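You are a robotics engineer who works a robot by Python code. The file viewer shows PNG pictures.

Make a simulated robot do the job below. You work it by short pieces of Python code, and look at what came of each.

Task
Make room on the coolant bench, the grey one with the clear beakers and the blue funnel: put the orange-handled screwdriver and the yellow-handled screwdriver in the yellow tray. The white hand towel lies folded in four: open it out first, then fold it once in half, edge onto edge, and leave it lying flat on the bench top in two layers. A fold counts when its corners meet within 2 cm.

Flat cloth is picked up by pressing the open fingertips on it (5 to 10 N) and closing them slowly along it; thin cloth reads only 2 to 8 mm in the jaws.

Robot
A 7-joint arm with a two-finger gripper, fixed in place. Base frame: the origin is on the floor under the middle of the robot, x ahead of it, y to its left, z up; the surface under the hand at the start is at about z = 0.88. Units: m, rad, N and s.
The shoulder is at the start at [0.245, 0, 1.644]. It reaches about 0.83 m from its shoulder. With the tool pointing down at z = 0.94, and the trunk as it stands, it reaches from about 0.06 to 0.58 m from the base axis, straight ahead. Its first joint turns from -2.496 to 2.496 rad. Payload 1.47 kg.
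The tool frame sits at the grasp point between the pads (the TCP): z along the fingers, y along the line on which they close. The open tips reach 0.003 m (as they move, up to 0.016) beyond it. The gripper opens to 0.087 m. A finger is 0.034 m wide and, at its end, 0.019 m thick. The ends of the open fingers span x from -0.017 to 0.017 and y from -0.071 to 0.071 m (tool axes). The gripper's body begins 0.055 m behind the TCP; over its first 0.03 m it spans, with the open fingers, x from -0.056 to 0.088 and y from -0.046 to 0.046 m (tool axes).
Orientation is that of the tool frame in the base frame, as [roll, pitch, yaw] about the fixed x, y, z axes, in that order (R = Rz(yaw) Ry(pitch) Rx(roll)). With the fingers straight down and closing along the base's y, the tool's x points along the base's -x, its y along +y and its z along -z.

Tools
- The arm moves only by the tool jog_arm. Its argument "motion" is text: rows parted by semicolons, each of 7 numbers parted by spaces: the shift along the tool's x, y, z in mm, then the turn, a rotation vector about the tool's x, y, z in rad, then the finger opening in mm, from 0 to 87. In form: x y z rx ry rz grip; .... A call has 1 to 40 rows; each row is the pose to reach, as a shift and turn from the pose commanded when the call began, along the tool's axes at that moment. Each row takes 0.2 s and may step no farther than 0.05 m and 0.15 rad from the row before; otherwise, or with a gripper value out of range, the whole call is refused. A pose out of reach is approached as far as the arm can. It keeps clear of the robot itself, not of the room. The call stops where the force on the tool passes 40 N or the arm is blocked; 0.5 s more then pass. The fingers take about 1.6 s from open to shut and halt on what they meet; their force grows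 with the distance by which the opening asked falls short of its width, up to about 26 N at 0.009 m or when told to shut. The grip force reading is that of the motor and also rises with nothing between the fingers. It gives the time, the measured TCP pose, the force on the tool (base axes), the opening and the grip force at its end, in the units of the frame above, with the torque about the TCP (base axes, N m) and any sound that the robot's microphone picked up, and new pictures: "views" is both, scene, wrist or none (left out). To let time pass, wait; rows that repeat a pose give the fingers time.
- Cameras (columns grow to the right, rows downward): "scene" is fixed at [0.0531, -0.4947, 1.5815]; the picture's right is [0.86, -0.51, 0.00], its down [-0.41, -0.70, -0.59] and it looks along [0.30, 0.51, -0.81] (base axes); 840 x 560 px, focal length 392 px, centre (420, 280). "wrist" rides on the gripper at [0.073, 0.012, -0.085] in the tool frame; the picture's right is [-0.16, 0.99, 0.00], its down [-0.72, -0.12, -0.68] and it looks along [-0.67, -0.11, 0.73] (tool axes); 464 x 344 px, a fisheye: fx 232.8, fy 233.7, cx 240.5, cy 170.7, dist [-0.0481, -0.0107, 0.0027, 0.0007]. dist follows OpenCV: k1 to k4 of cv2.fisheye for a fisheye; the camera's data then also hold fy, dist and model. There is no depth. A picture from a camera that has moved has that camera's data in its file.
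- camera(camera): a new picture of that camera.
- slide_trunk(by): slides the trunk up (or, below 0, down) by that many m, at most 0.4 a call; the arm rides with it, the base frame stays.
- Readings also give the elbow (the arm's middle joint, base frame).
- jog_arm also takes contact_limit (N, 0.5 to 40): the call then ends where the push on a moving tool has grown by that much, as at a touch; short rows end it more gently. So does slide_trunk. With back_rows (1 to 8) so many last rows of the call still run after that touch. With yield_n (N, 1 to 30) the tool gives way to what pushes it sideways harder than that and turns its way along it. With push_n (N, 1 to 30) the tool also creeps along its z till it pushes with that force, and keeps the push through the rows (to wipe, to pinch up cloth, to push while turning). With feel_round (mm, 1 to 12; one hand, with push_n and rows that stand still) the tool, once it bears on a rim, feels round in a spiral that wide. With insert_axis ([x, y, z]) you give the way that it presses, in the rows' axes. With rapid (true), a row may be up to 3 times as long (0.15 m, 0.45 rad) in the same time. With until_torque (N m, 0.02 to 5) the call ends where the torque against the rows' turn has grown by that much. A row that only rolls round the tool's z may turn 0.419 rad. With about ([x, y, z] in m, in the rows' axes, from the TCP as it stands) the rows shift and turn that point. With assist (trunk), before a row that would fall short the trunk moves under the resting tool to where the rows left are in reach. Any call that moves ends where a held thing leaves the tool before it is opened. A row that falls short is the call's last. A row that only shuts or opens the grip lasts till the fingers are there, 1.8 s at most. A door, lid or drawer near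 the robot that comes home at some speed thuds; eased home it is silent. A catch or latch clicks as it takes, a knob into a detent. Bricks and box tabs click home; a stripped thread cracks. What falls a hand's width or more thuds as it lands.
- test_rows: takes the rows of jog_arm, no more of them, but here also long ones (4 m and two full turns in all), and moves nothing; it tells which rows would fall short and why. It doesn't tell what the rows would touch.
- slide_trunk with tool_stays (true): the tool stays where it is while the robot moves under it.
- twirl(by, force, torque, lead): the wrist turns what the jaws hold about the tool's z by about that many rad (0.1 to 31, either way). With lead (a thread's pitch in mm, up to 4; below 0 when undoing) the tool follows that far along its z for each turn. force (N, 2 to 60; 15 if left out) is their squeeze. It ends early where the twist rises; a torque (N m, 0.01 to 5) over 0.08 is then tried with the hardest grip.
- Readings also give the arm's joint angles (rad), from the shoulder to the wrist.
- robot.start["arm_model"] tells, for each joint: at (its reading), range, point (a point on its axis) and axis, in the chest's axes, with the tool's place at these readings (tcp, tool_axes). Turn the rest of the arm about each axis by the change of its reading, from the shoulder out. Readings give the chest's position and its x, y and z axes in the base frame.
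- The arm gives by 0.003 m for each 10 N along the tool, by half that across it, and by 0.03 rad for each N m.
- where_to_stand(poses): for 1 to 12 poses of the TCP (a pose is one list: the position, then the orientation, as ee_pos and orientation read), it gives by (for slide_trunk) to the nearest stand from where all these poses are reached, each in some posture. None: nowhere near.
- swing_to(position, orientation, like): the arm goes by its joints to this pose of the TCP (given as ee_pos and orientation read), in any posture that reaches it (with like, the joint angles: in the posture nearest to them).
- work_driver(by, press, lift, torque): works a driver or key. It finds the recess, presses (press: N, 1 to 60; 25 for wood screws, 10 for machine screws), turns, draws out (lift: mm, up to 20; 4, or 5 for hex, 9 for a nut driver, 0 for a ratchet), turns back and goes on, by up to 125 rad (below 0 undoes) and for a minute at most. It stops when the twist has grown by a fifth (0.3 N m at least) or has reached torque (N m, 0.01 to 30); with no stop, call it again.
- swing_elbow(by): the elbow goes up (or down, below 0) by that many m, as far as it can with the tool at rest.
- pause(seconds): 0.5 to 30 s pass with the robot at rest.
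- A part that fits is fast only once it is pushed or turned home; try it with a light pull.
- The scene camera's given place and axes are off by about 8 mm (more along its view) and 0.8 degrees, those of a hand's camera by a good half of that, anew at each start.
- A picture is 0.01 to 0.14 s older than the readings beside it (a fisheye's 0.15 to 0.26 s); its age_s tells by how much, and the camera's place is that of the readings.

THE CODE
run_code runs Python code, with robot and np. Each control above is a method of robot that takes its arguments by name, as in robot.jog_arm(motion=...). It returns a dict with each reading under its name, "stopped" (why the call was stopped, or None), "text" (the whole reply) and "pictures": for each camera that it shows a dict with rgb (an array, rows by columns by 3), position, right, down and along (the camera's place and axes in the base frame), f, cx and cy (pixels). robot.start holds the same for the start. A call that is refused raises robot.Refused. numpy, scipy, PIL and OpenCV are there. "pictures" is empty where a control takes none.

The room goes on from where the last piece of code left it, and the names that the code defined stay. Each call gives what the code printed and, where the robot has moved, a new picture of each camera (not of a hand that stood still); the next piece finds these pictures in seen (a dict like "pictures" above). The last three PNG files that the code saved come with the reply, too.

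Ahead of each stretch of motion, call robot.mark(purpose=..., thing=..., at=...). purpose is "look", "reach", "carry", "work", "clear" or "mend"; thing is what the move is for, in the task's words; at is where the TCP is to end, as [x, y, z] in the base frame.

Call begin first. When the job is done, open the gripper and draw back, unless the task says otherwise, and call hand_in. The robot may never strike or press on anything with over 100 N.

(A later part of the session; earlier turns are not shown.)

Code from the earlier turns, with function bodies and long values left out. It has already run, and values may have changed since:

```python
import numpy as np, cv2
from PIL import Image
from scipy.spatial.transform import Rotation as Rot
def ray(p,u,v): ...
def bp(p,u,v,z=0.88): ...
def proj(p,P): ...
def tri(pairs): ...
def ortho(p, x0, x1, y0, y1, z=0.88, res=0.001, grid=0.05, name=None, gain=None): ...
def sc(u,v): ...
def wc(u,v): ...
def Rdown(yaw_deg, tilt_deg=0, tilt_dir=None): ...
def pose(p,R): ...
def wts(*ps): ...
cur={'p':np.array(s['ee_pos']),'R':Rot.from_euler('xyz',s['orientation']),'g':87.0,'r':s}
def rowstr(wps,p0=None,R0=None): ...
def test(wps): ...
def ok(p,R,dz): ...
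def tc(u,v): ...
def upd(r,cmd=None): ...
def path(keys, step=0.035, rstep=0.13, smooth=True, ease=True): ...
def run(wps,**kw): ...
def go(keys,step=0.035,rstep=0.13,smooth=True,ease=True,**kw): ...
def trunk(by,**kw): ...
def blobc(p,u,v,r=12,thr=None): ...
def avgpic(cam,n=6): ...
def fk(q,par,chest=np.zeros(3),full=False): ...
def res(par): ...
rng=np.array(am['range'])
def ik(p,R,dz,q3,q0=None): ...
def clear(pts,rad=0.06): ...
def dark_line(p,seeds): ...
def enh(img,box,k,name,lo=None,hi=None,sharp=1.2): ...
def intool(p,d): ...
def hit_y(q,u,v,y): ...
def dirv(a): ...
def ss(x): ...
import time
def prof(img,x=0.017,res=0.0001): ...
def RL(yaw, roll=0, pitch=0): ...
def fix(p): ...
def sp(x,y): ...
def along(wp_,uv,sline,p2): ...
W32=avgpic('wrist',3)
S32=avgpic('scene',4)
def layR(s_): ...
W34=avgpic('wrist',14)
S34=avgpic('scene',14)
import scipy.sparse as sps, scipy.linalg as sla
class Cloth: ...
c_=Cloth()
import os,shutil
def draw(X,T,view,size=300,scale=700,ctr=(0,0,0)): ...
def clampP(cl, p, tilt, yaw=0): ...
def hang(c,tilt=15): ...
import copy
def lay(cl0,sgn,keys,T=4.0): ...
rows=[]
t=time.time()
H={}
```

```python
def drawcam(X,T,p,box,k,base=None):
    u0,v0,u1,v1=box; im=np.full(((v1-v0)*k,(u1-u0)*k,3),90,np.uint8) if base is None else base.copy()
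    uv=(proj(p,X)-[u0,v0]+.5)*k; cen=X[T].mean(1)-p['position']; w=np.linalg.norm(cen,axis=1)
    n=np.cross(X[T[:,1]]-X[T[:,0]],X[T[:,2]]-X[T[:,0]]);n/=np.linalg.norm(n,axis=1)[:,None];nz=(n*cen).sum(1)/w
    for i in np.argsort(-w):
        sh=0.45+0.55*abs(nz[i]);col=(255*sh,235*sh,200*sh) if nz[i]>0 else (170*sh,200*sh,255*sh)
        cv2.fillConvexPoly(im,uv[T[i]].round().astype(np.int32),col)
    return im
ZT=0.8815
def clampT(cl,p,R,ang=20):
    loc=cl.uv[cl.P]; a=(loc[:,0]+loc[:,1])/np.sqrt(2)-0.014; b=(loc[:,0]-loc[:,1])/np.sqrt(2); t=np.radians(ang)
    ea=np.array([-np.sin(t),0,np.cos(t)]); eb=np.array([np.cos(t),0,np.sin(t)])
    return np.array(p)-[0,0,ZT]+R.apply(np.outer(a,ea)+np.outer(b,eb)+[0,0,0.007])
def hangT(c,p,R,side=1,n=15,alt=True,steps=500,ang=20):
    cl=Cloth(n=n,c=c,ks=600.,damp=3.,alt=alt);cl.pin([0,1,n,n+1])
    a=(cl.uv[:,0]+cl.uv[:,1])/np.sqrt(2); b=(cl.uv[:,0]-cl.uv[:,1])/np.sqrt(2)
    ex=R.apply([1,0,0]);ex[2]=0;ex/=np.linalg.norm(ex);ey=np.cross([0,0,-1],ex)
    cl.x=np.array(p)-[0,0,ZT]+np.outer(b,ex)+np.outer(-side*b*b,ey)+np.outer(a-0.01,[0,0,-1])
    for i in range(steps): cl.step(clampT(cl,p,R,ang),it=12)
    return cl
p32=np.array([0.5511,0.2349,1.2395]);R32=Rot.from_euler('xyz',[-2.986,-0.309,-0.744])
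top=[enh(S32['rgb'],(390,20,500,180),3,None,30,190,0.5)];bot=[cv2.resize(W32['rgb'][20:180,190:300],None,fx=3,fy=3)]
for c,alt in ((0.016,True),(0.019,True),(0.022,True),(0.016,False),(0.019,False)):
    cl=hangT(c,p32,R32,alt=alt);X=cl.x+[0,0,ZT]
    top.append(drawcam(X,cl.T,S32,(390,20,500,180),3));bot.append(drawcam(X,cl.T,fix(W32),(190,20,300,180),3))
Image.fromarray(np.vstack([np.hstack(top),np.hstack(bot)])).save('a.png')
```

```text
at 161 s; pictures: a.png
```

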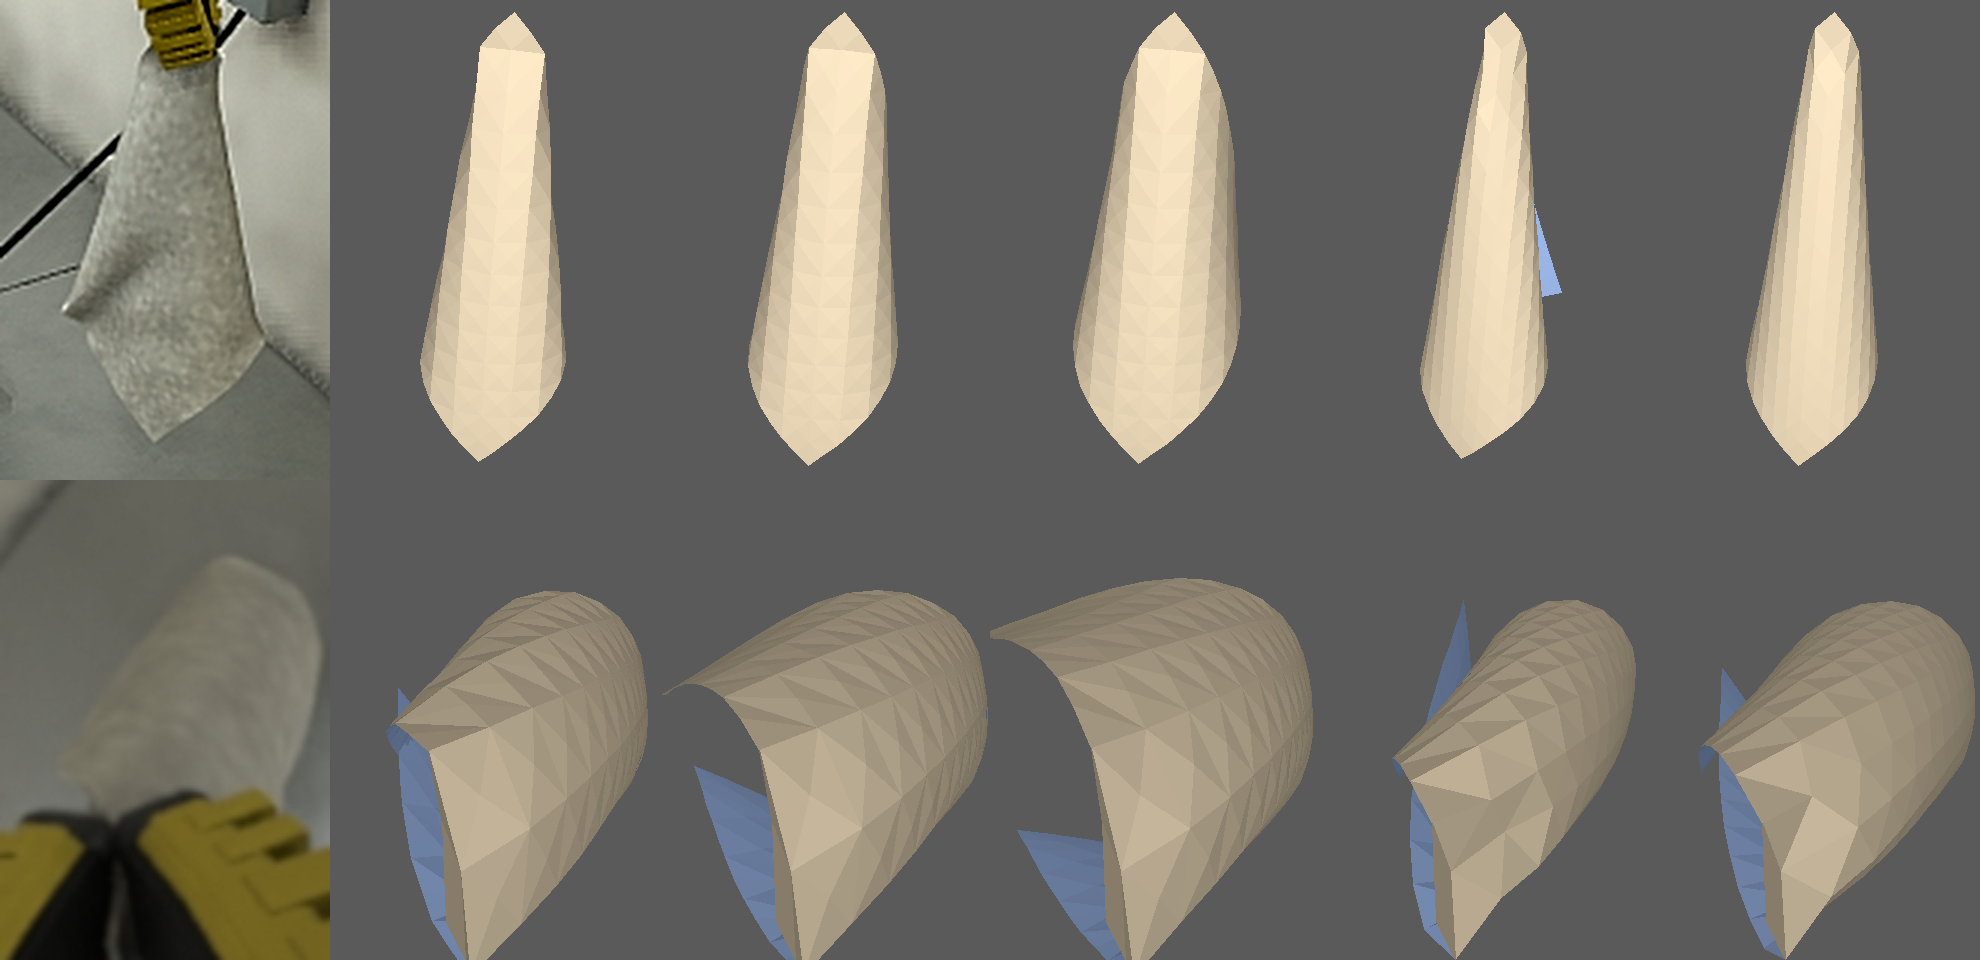

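```python
robot.mark(purpose='mend',thing='white hand towel',at=[0.605,0.335,1.235])
St=np.array([0.605,0.335,1.236]); dd=dirv(225)
k1=[([0.47,0.215,1.12],RL(141,-20,-12),0),([0.54,0.27,1.215],RL(142,-17,-14),0),(St,RL(142,-15,-14),0)]
w1=path(k1,step=0.02,rstep=0.05)
prof_=[(0.012,0.012),(0.03,0.028),(0.058,0.052),(0.12,0.118),(0.20,0.198),(0.27,0.262),(0.32,0.305),(0.345,0.326)]
def layR(s_): return RL(np.interp(s_,[0,0.35],[142,137]),np.interp(s_,[0,0.15,0.35],[-15,-15,-20]),np.interp(s_,[0,0.3,0.35],[-14,-12,-8]))
k2=[(St+dd*s_-[0,0,d_],layR(s_),0) for s_,d_ in prof_]
print(len(w1),test(w1+k2))
r=run(w1,views='scene')
time.sleep(2.5)
Sa=robot.camera(camera='scene')['pictures']['scene']; Wa=robot.camera(camera='wrist')['pictures']['wrist']
enh(Sa['rgb'],(380,0,520,200),5,'a.png',30,190,0.3)
```

```text
18 every row is in reach
{'stopped': None, 'time': 165.3, 'ee_pos': [0.6036, 0.3354, 1.2364], 'orientation': [-2.875, -0.238, -0.728], 'wrist_force': [0.9, -0.4, -0.2], 'opening': 0.0, 'gripper_force': 20.0, 'elbow': [0.4152, 0.2187, 1.3994], 'joint angles': [-0.393, 0.286, -0.405, 0.271, -0.778, -0.585, -1.73], 'chest position': [0.0002, 0.0003, 1.5631]}
['ft_torque: [0.03, -0.01, -0.02]', "joints allow a turn about the tool's z of: [4.712, -1.571]"]
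at 168 s; pictures: scene, wrist, a.png
```

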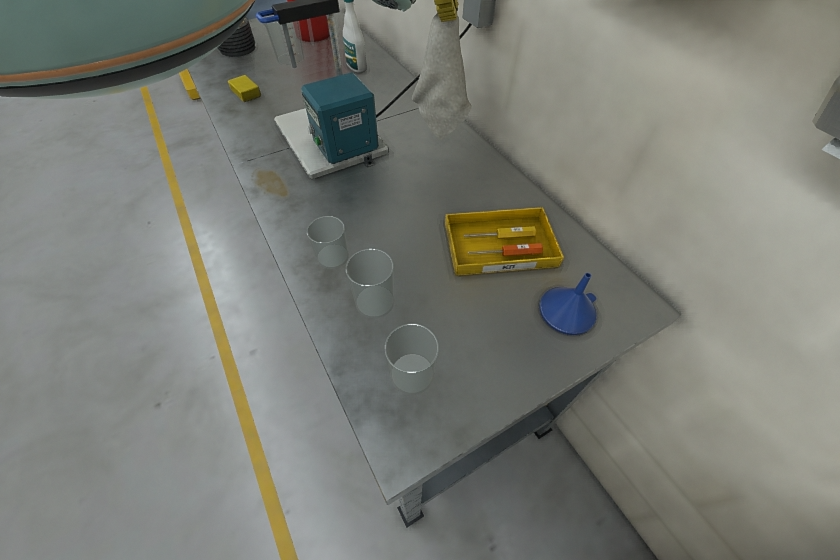

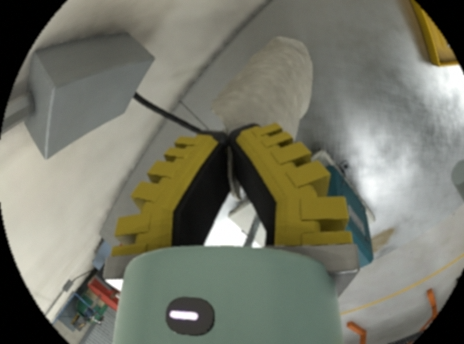

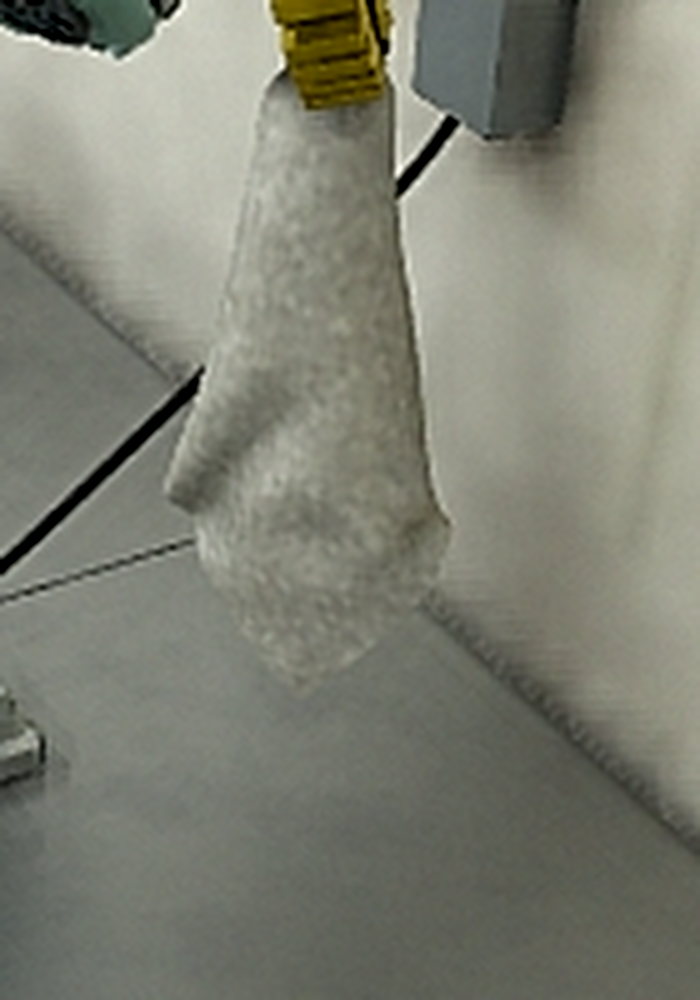

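```python
robot.mark(purpose='work',thing='white hand towel',at=[0.361,0.091,0.91])
wp=path(k2[:6],step=0.018,rstep=0.05); print(len(wp))
r=run(wp,views='both')
time.sleep(0.4)
W35=avgpic('wrist',3); S35=avgpic('scene',3)
ortho(fix(W35),0.30,0.66,0.04,0.40,z=0.886,res=0.0004,name='a.png',gain=(40,190))
enh(S35['rgb'],(350,110,500,230),7,'b.png',30,190,0.6)
```

```text
22
{'stopped': None, 'time': 173.2, 'ee_pos': [0.4099, 0.1416, 0.9743], 'orientation': [-2.821, -0.207, -0.797], 'wrist_force': [-0.4, -0.2, 0.3], 'opening': 0.0, 'gripper_force': 19.9, 'elbow': [0.1959, 0.0842, 1.2444], 'joint angles': [-0.344, -0.145, -0.311, 0.412, -0.641, -0.274, -2.058], 'chest position': [0.0011, -0.0013, 1.561]}
['ft_torque: [-0.03, 0.0, 0.0]', "joints allow a turn about the tool's z of: [0.524, -3.316]"]
at 175 s; pictures: scene, wrist, a.png, b.png
```

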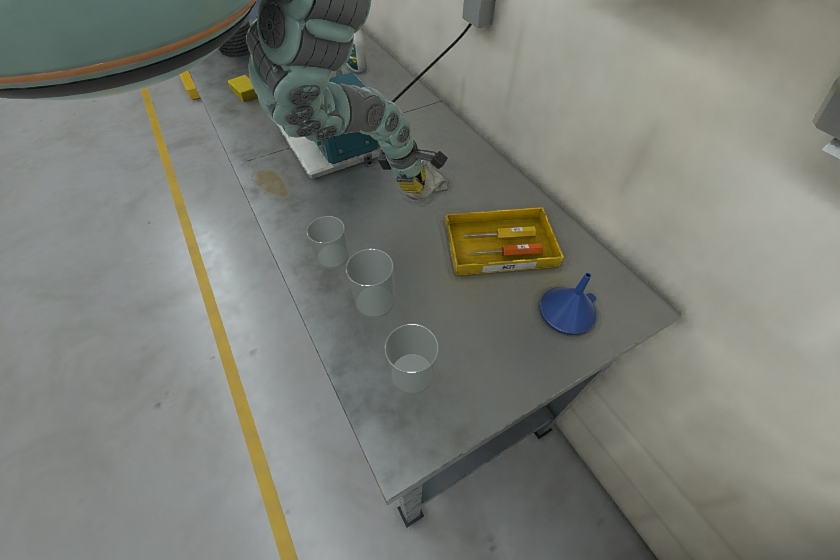

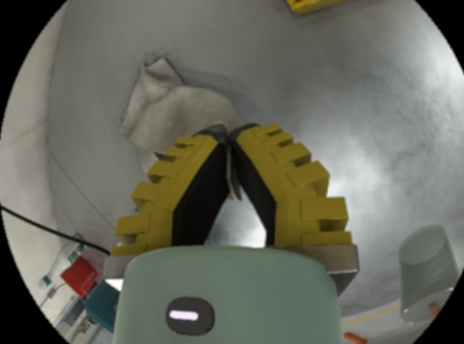

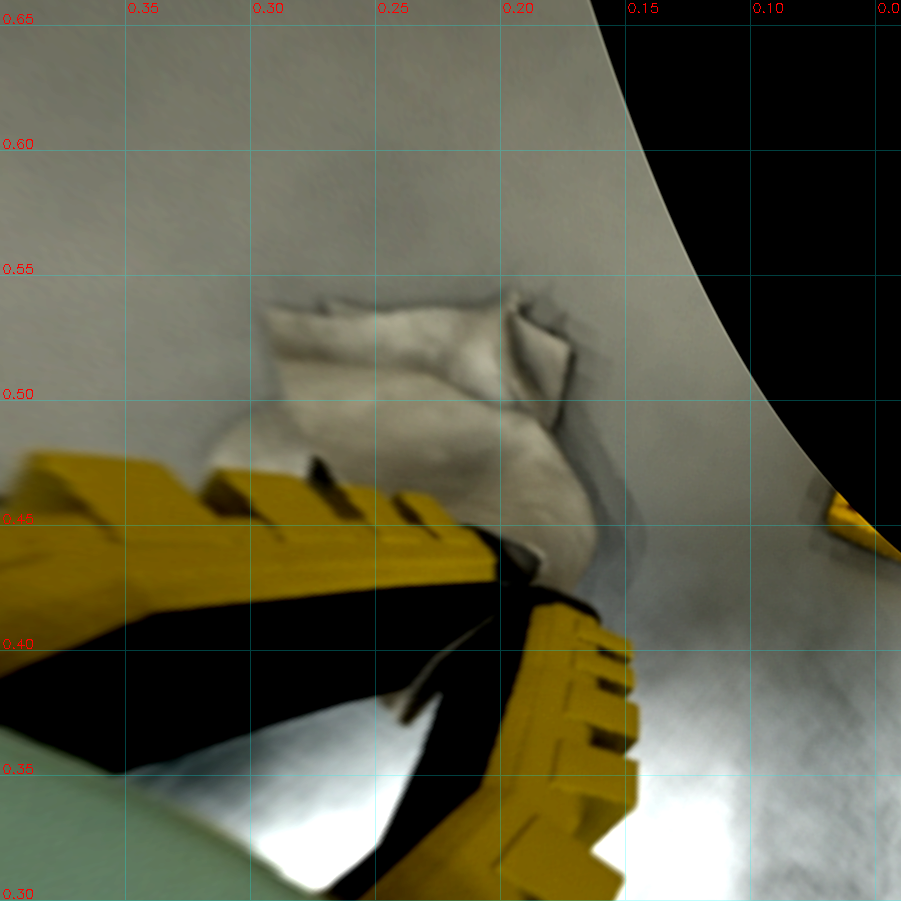

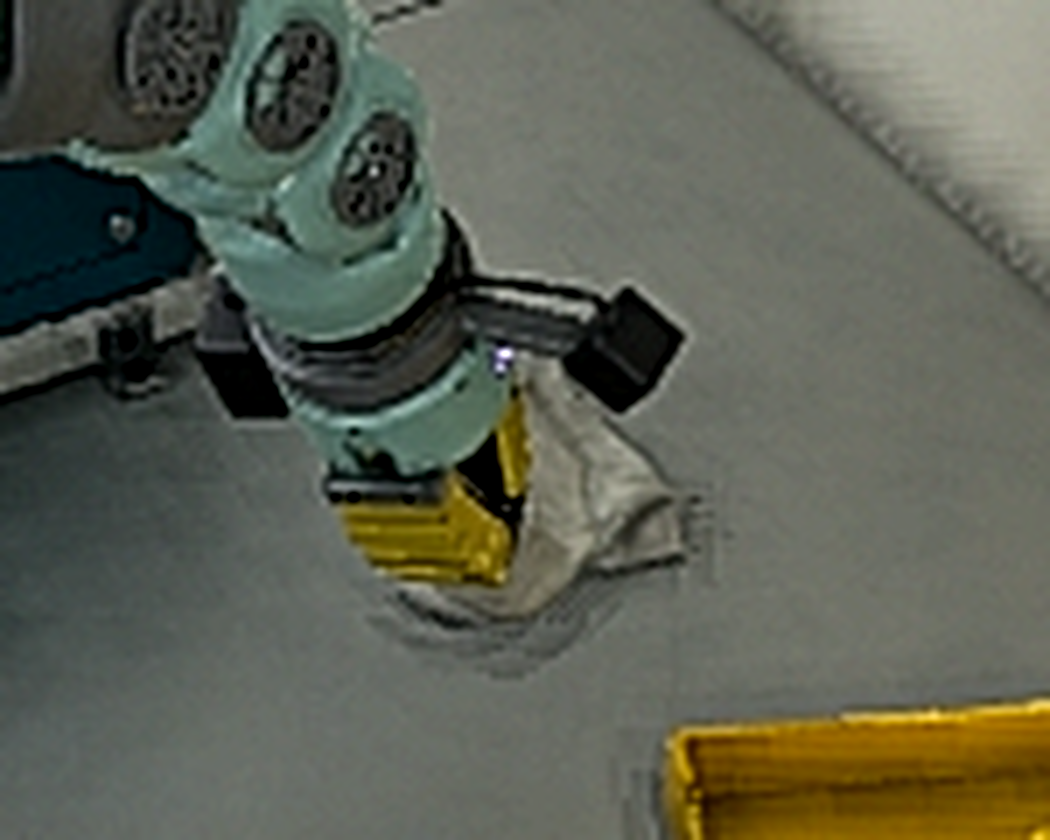

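```python
keys=[([0.37,0.112,0.955],RL(138,-18,-10),0),([0.335,0.092,0.925],RL(136,-18,-8),0)]
wp=path(keys,step=0.016,rstep=0.05); print(len(wp),test(wp))
for q3 in (-0.35,-0.1):
    q_,e,pts=ik(wp[-1][0],wp[-1][1],0.003,q3,cur['r']['joint angles']); print(q_.round(2),round(e,4),clear(pts))
```

```text
8 every row is in reach
[ 0.39 -0.27 -0.35  0.41 -0.38 -0.21 -3.  ] 0.0311 [0.114 0.228 0.144]
[-0.76 -0.18 -0.1   0.39 -0.41 -0.23 -1.45] 0.0 [0.079 0.251 0.118]
at 179 s; pictures: scene, wrist
```

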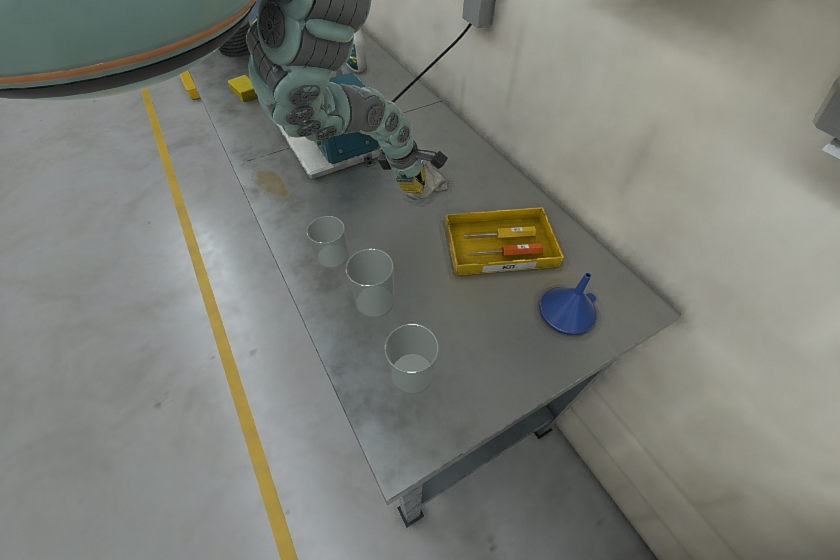

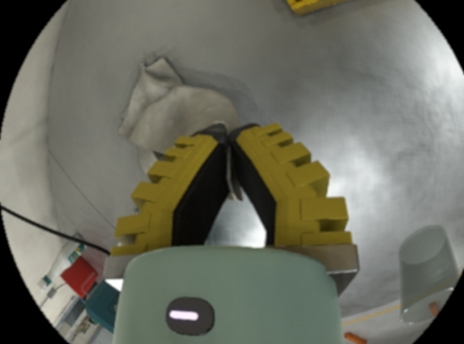

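```python
r=run(wp,views='both')
time.sleep(0.4)
W36=avgpic('wrist',4); S36=avgpic('scene',4)
ortho(fix(W36),0.28,0.64,0.02,0.38,z=0.886,res=0.0004,name='a.png',gain=(40,190))
enh(S36['rgb'],(350,130,480,240),8,'b.png',30,190,0.6)
```

```text
{'stopped': None, 'time': 185.4, 'ee_pos': [0.3394, 0.0918, 0.9265], 'orientation': [-2.825, -0.128, -0.809], 'wrist_force': [-0.5, 0.1, -0.5], 'opening': 0.0, 'gripper_force': 19.6, 'elbow': [0.174, -0.0159, 1.2233], 'joint angles': [-0.688, -0.182, -0.099, 0.387, -0.36, -0.23, -1.555], 'chest position': [0.0011, -0.0013, 1.5614]}
['ft_torque: [0.01, -0.01, 0.02]', "joints allow a turn about the tool's z of: [0.0, -3.316]"]
at 187 s; pictures: scene, wrist, a.png, b.png
```

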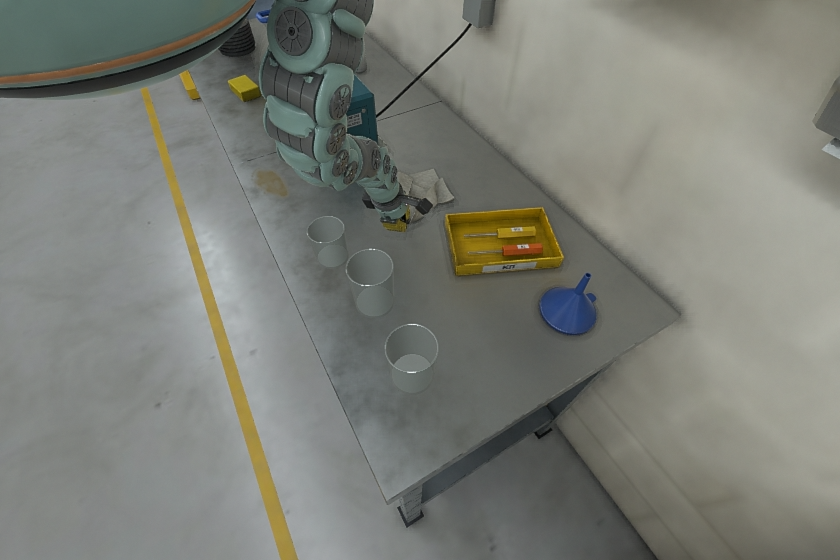

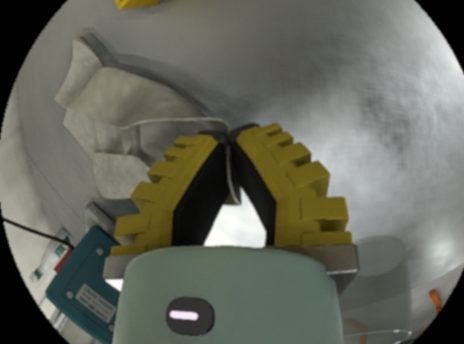

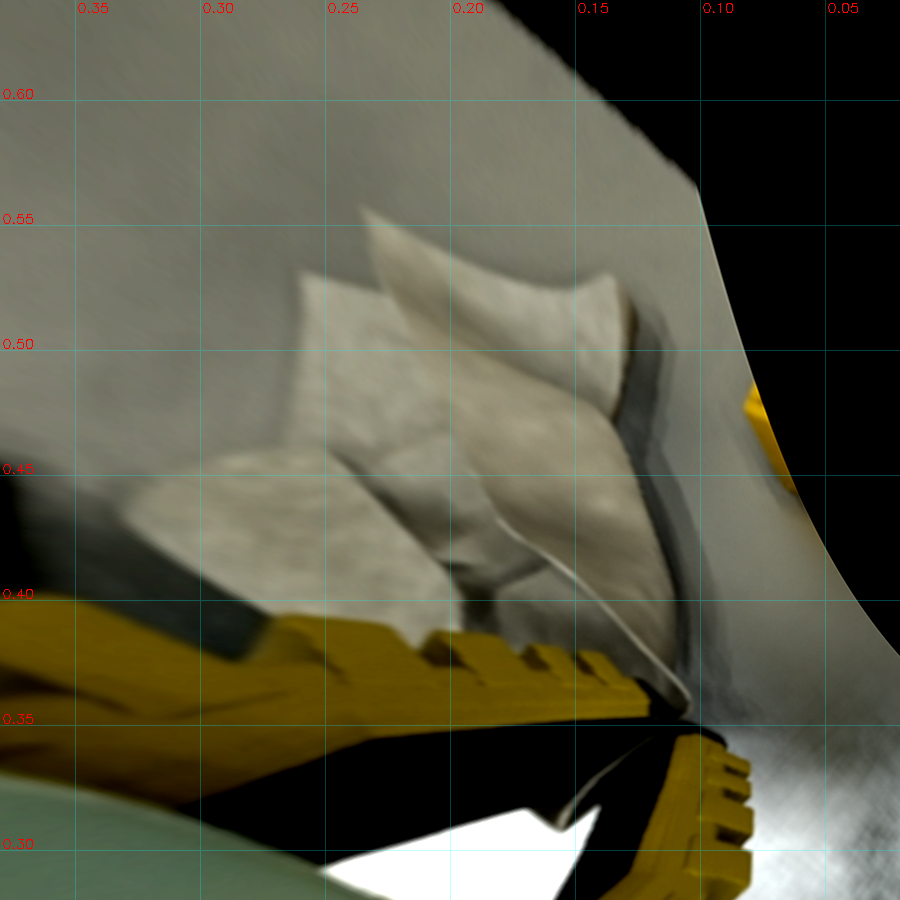

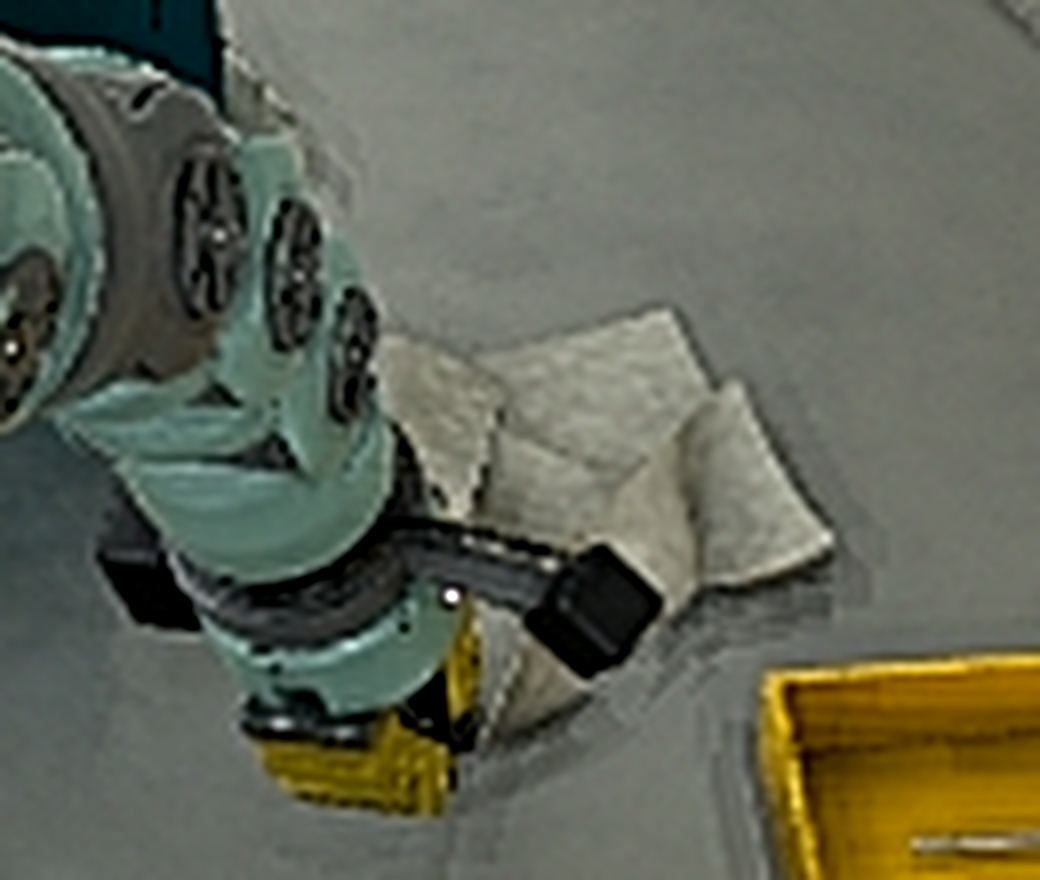

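```python
keys=[([0.328,0.078,0.912],RL(136,-12,-5),0)]
wp=path(keys,step=0.01,rstep=0.05); print(test(wp))
r=run(wp)
robot.mark(purpose='clear',thing='white hand towel',at=[0.335,0.085,0.99])
p=cur['p'].copy(); R=cur['R']
wp=[(p,R,22),(p+[0,0,0.012],R,24),(p+[0.002,0.002,0.04],R,24),(p+[0.01,0.008,0.075],R,20)]
r=run(wp,views='wrist')
robot.mark(purpose='reach',thing='white hand towel',at=[0.52,0.25,1.0])
keys=[([0.40,0.14,1.03],RL(110,-5,-12),12),([0.50,0.235,1.03],RL(45,0,-20),8)]
wp=path(keys,rstep=0.14); print(test(wp))
r=run(wp,views='both')
W37=avgpic('wrist',6); S37=avgpic('scene',6)
ortho(fix(W37),0.28,0.64,0.02,0.38,z=0.886,res=0.0004,name='a.png',gain=(40,190))
enh(S37['rgb'],(360,145,480,240),10,'b.png',30,190,0.6)
```

```text
every row is in reach
{'stopped': None, 'time': 192.2, 'ee_pos': [0.3269, 0.0782, 0.9123], 'orientation': [-2.933, -0.09, -0.788], 'wrist_force': [0.1, 0.8, -0.6], 'opening': 0.0, 'gripper_force': 19.6, 'elbow': [0.1846, -0.0213, 1.2177], 'joint angles': [-0.71, -0.168, -0.063, 0.374, -0.239, -0.26, -1.574], 'chest position': [0.0011, -0.0013, 1.5613]}
['ft_torque: [0.04, -0.01, 0.03]', "joints allow a turn about the tool's z of: [0.175, -3.142]"]
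{'stopped': None, 'time': 194.4, 'ee_pos': [0.3362, 0.0866, 0.9868], 'orientation': [-2.933, -0.086, -0.787], 'wrist_force': [0.0, 0.7, -0.5], 'opening': 0.0213, 'gripper_force': 5.2, 'elbow': [0.1818, -0.0403, 1.242], 'joint angles': [-0.867, -0.223, -0.084, 0.52, -0.223, -0.398, -1.553], 'chest position': [0.0011, -0.0013, 1.5612]}
['ft_torque: [0.0, -0.03, -0.02]', "joints allow a turn about the tool's z of: [0.0, -3.665]"]
would fall short: row 13 (row 13: the arm can't take that pose from this posture; short by 0.007 m and 0.035 rad; the last pose is in reach with the trunk moved by -0.05 m; with assist the robot looks for a place from which the rows are in reach)
{'stopped': None, 'time': 197.7, 'ee_pos': [0.4922, 0.2307, 1.0292], 'orientation': [-3.139, -0.35, -2.318], 'wrist_force': [0.3, -0.5, -0.7], 'opening': 0.0106, 'gripper_force': 5.5, 'elbow': [0.4517, 0.1932, 1.332], 'joint angles': [-0.689, 0.333, -0.044, 0.017, -0.07, -0.475, -0.03], 'chest position': [0.0011, -0.0013, 1.5614]}
['ft_torque: [0.04, -0.01, 0.01]', "out of reach, approached as far as the arm can: row 13 (row 13: the arm can't take that pose from this posture; short by 0.006 m and 0.035 rad)", "joints allow a turn about the tool's z of: [2.967, -2.967]"]
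at 198 s; pictures: scene, wrist, a.png, b.png
```

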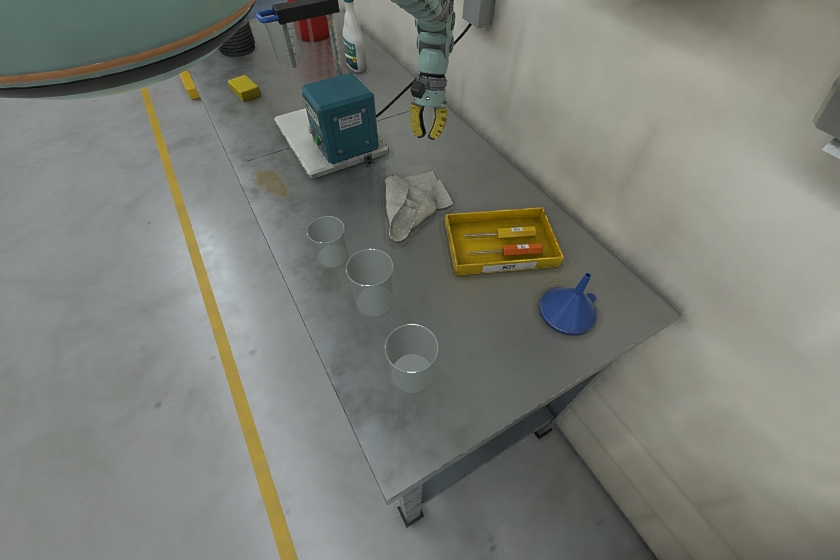

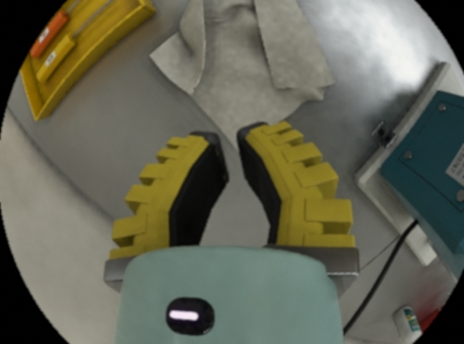

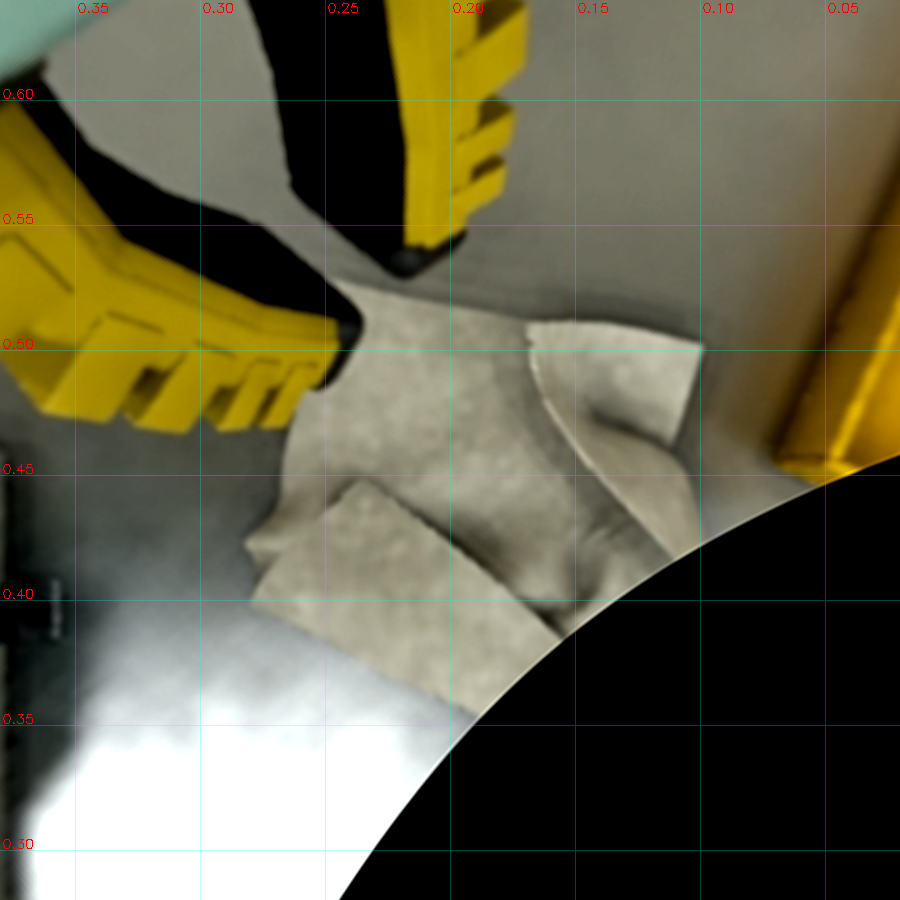

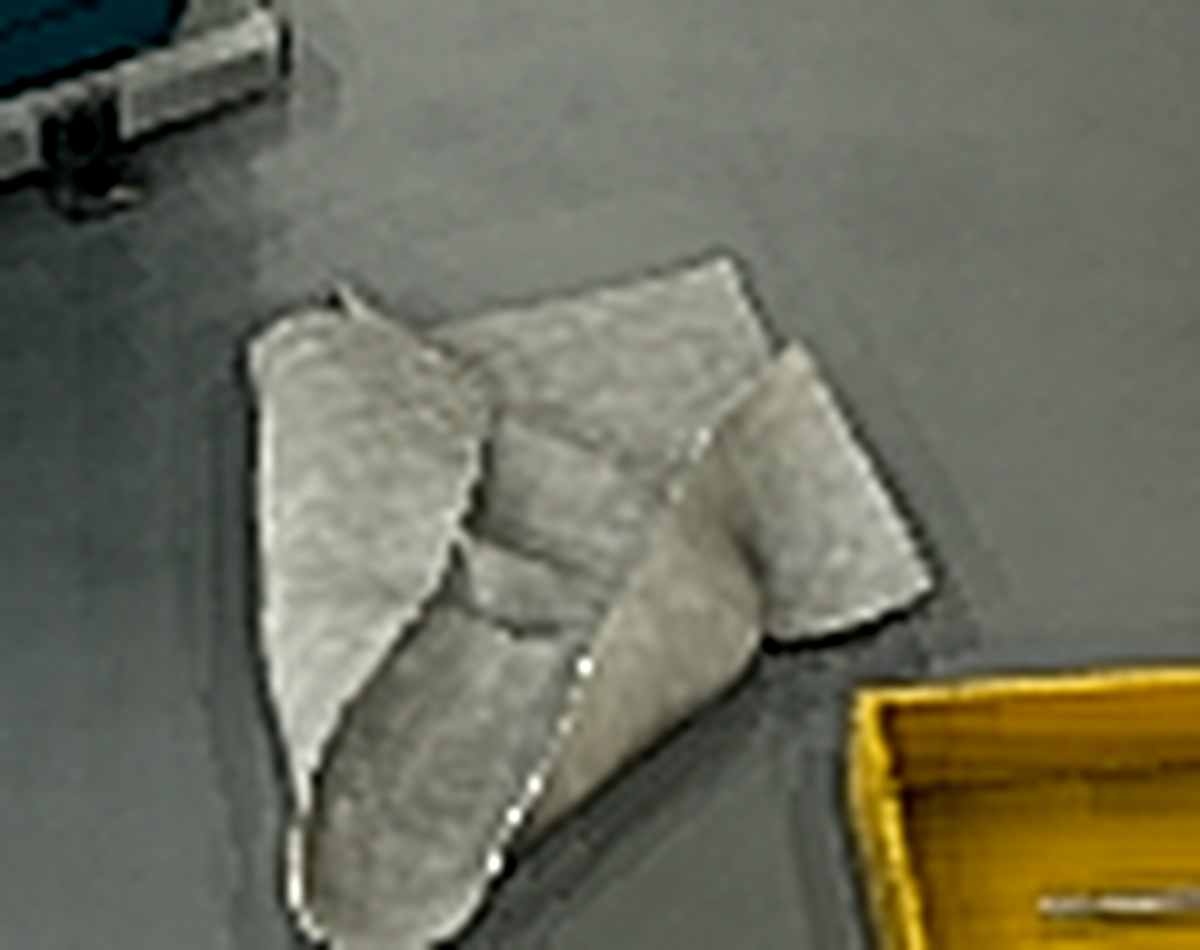

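```python
import inspect
S38=avgpic('scene',6); W38=avgpic('wrist',6)
from PIL import Image
Image.fromarray(np.clip(S38['rgb'],0,255).astype(np.uint8)).save('s38.png')
Image.fromarray(np.clip(W38['rgb'],0,255).astype(np.uint8)).resize((928,688),Image.LANCZOS).save('w38.png')
print(cur['p'],cur['g'])
```

```text
[0.4922 0.2307 1.0292] 8.0
at 198 s; pictures: s38.png, w38.png
```

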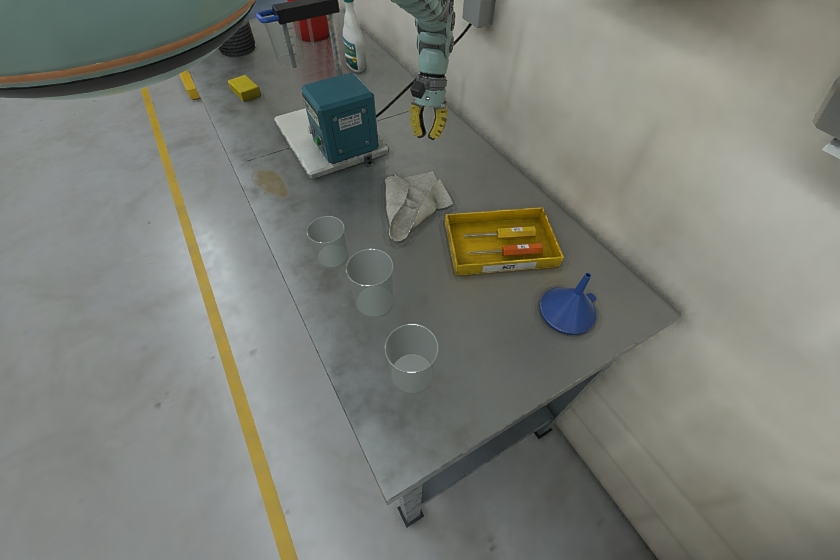

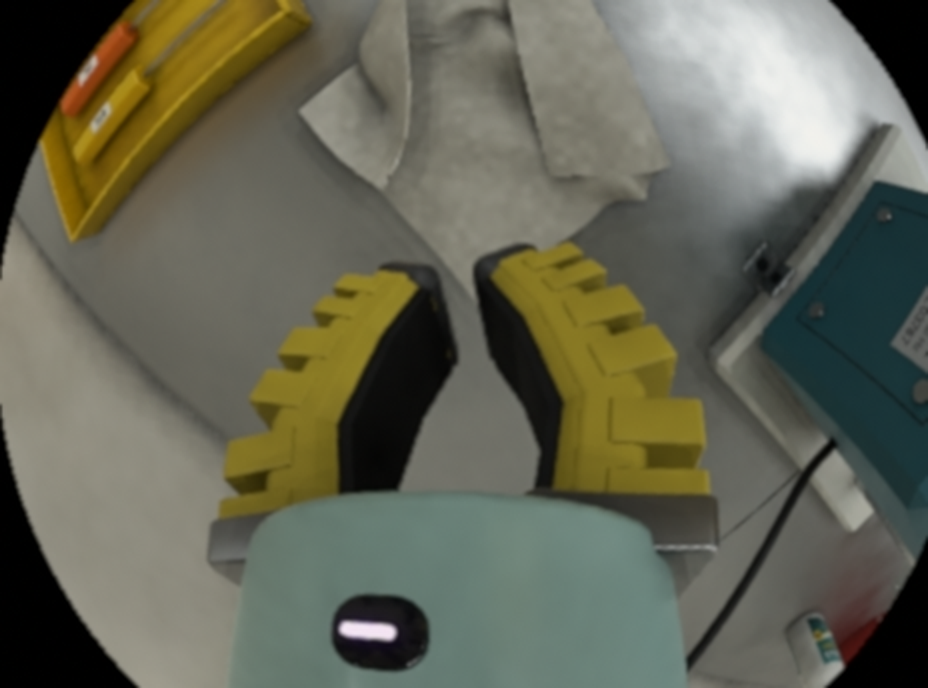

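```python
enh(S38['rgb'],(370,155,470,255),9,'a.png')
o1=ortho(S38,0.26,0.64,0.0,0.38,z=0.885,res=0.0006,gain=(60,200))
o2=ortho(fix(W38),0.26,0.64,0.0,0.38,z=0.885,res=0.0006,gain=(60,200))
Image.fromarray(np.hstack([o1,o2])).save('b.png')
enh(W38['rgb'],(130,0,350,160),5,'c.png')
```

```text
at 198 s; pictures: a.png, b.png, c.png
```

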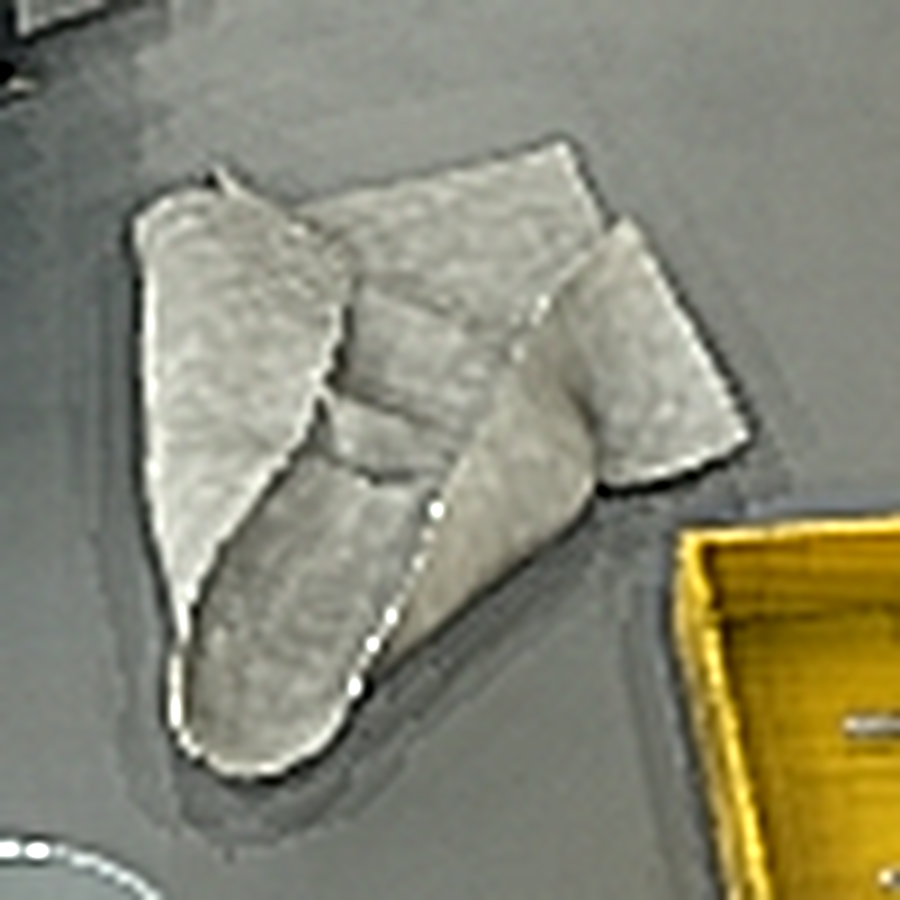

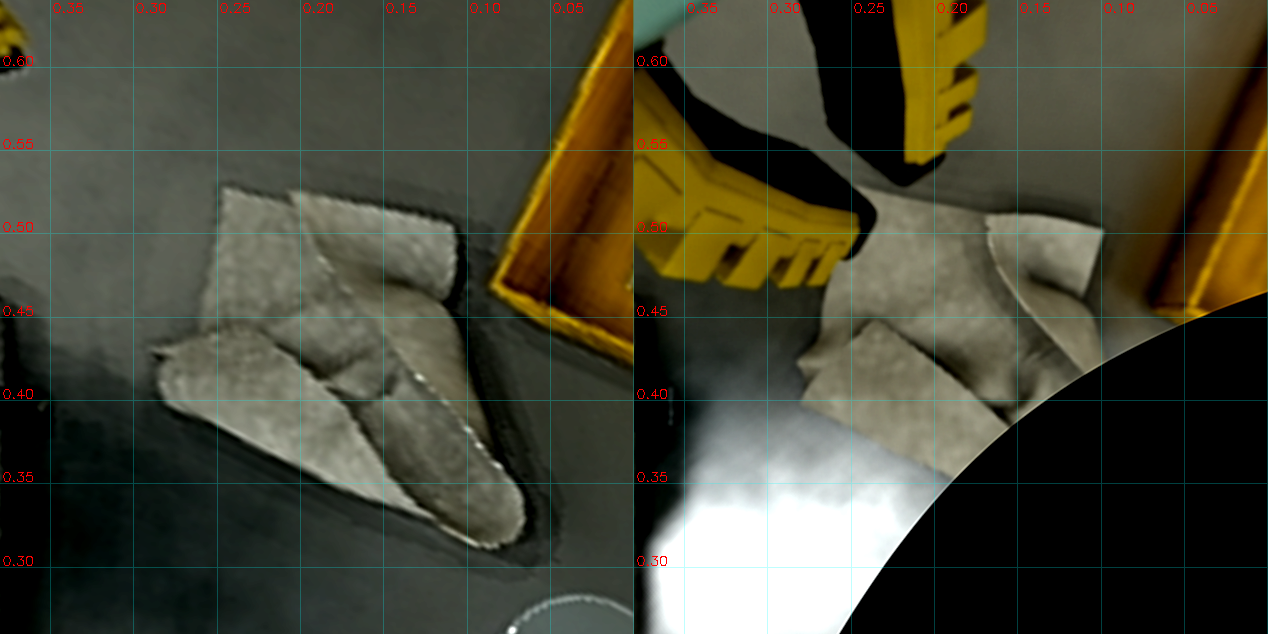

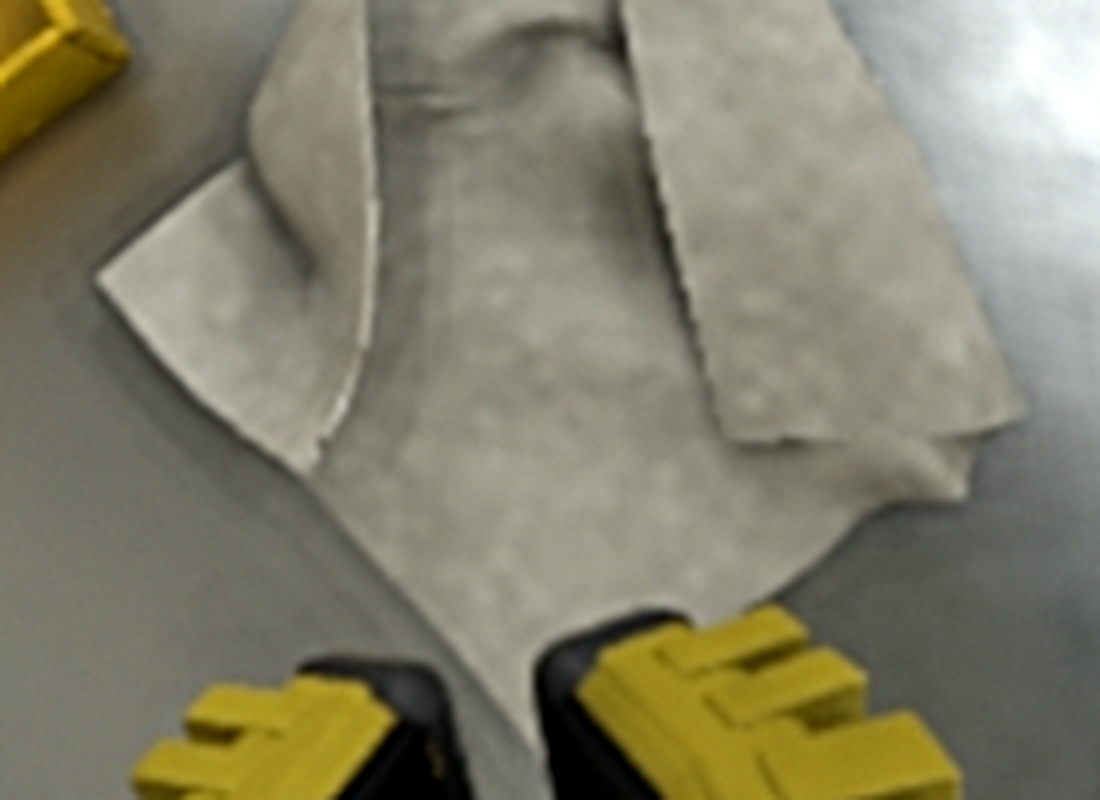

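```python
print(rng)
Wf=fix(W38)
# corners
def sc(u,v): return (370+(u+0.5)/9-0.5,155+(v+0.5)/9-0.5)
def wc(u,v): return (130+(u+0.5)/5-0.5,(v+0.5)/5-0.5)
for n,a,b in [('rightcorner',(628,218),(310,468)),('rightfold',(750,436),(97,277)),('leftcorner',(355,262),(728,441)),('leftbump',(218,170),(966,496))]:
    print(n,tri([(S38,*sc(*a)),(Wf,*wc(*b))]))
print('tail',bp(S38,*sc(566,142),0.883))
q0=[-0.689,0.333,-0.044,0.017,-0.07,-0.475,-0.03]
for dz in (-0.10,-0.12,-0.14,-0.16):
  for pit in (10,15,20,25):
    o=[]
    for p in ([0.505,0.23,0.903],[0.605,0.275,0.903]):
        q,e,pts=ik(np.array(p),RL(38,0,pit),dz,0.0)
        o.append((round(e,4),np.round(q[3],2),clear(pts)))
    print(dz,pit,o)
```

```text
[[-2.46091  2.46091]
 [-0.41888  0.64577]
 [-0.62832  0.62832]
 [-0.29671  0.64577]
 [-2.86234  2.86234]
 [-0.68068  0.68068]
 [-3.00197  3.00197]]
rightcorner (array([0.50308399, 0.17421488, 0.91689684]), [array([-0.4,  0.1]), array([-0.9,  0.6])])
rightfold (array([0.50058269, 0.10213985, 0.89266312]), [array([-0., -0.]), array([-0.,  0.])])
leftcorner (array([0.44868656, 0.23645815, 0.87925505]), [array([-0., -0.]), array([-0., -0.])])
leftbump (array([0.4245412 , 0.27916877, 0.89410362]), [array([-0.5, -0.2]), array([-1.3,  0.1])])
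tail [0.52967676 0.24791404 0.883     ]
-0.1 10 [(np.float64(0.0), np.float64(0.33), array([0.145, 0.111, 0.104])), (np.float64(0.0112), np.float64(-0.0), array([0.289, 0.112, 0.109]))]
-0.1 15 [(np.float64(0.0), np.float64(0.35), array([0.13 , 0.119, 0.1  ])), (np.float64(0.0018), np.float64(-0.0), array([0.285, 0.112, 0.101]))]
-0.1 20 [(np.float64(0.0), np.float64(0.36), array([0.117, 0.129, 0.096])), (np.float64(0.0), np.float64(0.1), array([0.238, 0.113, 0.096]))]
-0.1 25 [(np.float64(0.0), np.float64(0.37), array([0.106, 0.138, 0.089])), (np.float64(0.0), np.float64(0.15), array([0.213, 0.114, 0.089]))]
-0.12 10 [(np.float64(0.0), np.float64(0.37), array([0.127, 0.111, 0.104])), (np.float64(0.0012), np.float64(-0.0), array([0.28 , 0.112, 0.104]))]
-0.12 15 [(np.float64(0.0), np.float64(0.39), array([0.113, 0.119, 0.1  ])), (np.float64(0.0), np.float64(0.13), array([0.23 , 0.112, 0.1  ]))]
-0.12 20 [(np.float64(0.0), np.float64(0.4), array([0.099, 0.129, 0.096])), (np.float64(0.0), np.float64(0.18), array([0.204, 0.113, 0.096]))]
-0.12 25 [(np.float64(0.0), np.float64(0.41), array([0.088, 0.138, 0.089])), (np.float64(0.0), np.float64(0.21), array([0.184, 0.114, 0.089]))]
-0.14 10 [(np.float64(0.0), np.float64(0.4), array([0.11 , 0.111, 0.104])), (np.float64(0.0), np.float64(0.13), array([0.228, 0.112, 0.104]))]
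-0.14 15 [(np.float64(0.0), np.float64(0.42), array([0.097, 0.119, 0.1  ])), (np.float64(0.0), np.float64(0.19), array([0.201, 0.112, 0.1  ]))]
-0.14 20 [(np.float64(0.0), np.float64(0.43), array([0.084, 0.129, 0.096])), (np.float64(0.0), np.float64(0.23), array([0.179, 0.113, 0.096]))]
-0.14 25 [(np.float64(0.0), np.float64(0.44), array([0.072, 0.138, 0.089])), (np.float64(0.0), np.float64(0.25), array([0.16 , 0.114, 0.089]))]
-0.16 10 [(np.float64(0.0), np.float64(0.43), array([0.093, 0.111, 0.104])), (np.float64(0.0), np.float64(0.19), array([0.2  , 0.112, 0.104]))]
-0.16 15 [(np.float64(0.0), np.float64(0.45), array([0.081, 0.119, 0.1  ])), (np.float64(0.0), np.float64(0.23), array([0.178, 0.112, 0.1  ]))]
-0.16 20 [(np.float64(0.0), np.float64(0.46), array([0.069, 0.129, 0.096])), (np.float64(0.0), np.float64(0.27), array([0.158, 0.113, 0.096]))]
-0.16 25 [(np.float64(0.0), np.float64(0.47), array([0.057, 0.138, 0.089])), (np.float64(0.0), np.float64(0.29), array([0.141, 0.114, 0.089]))]
at 198 s; pictures: none, as the robot has not moved
```

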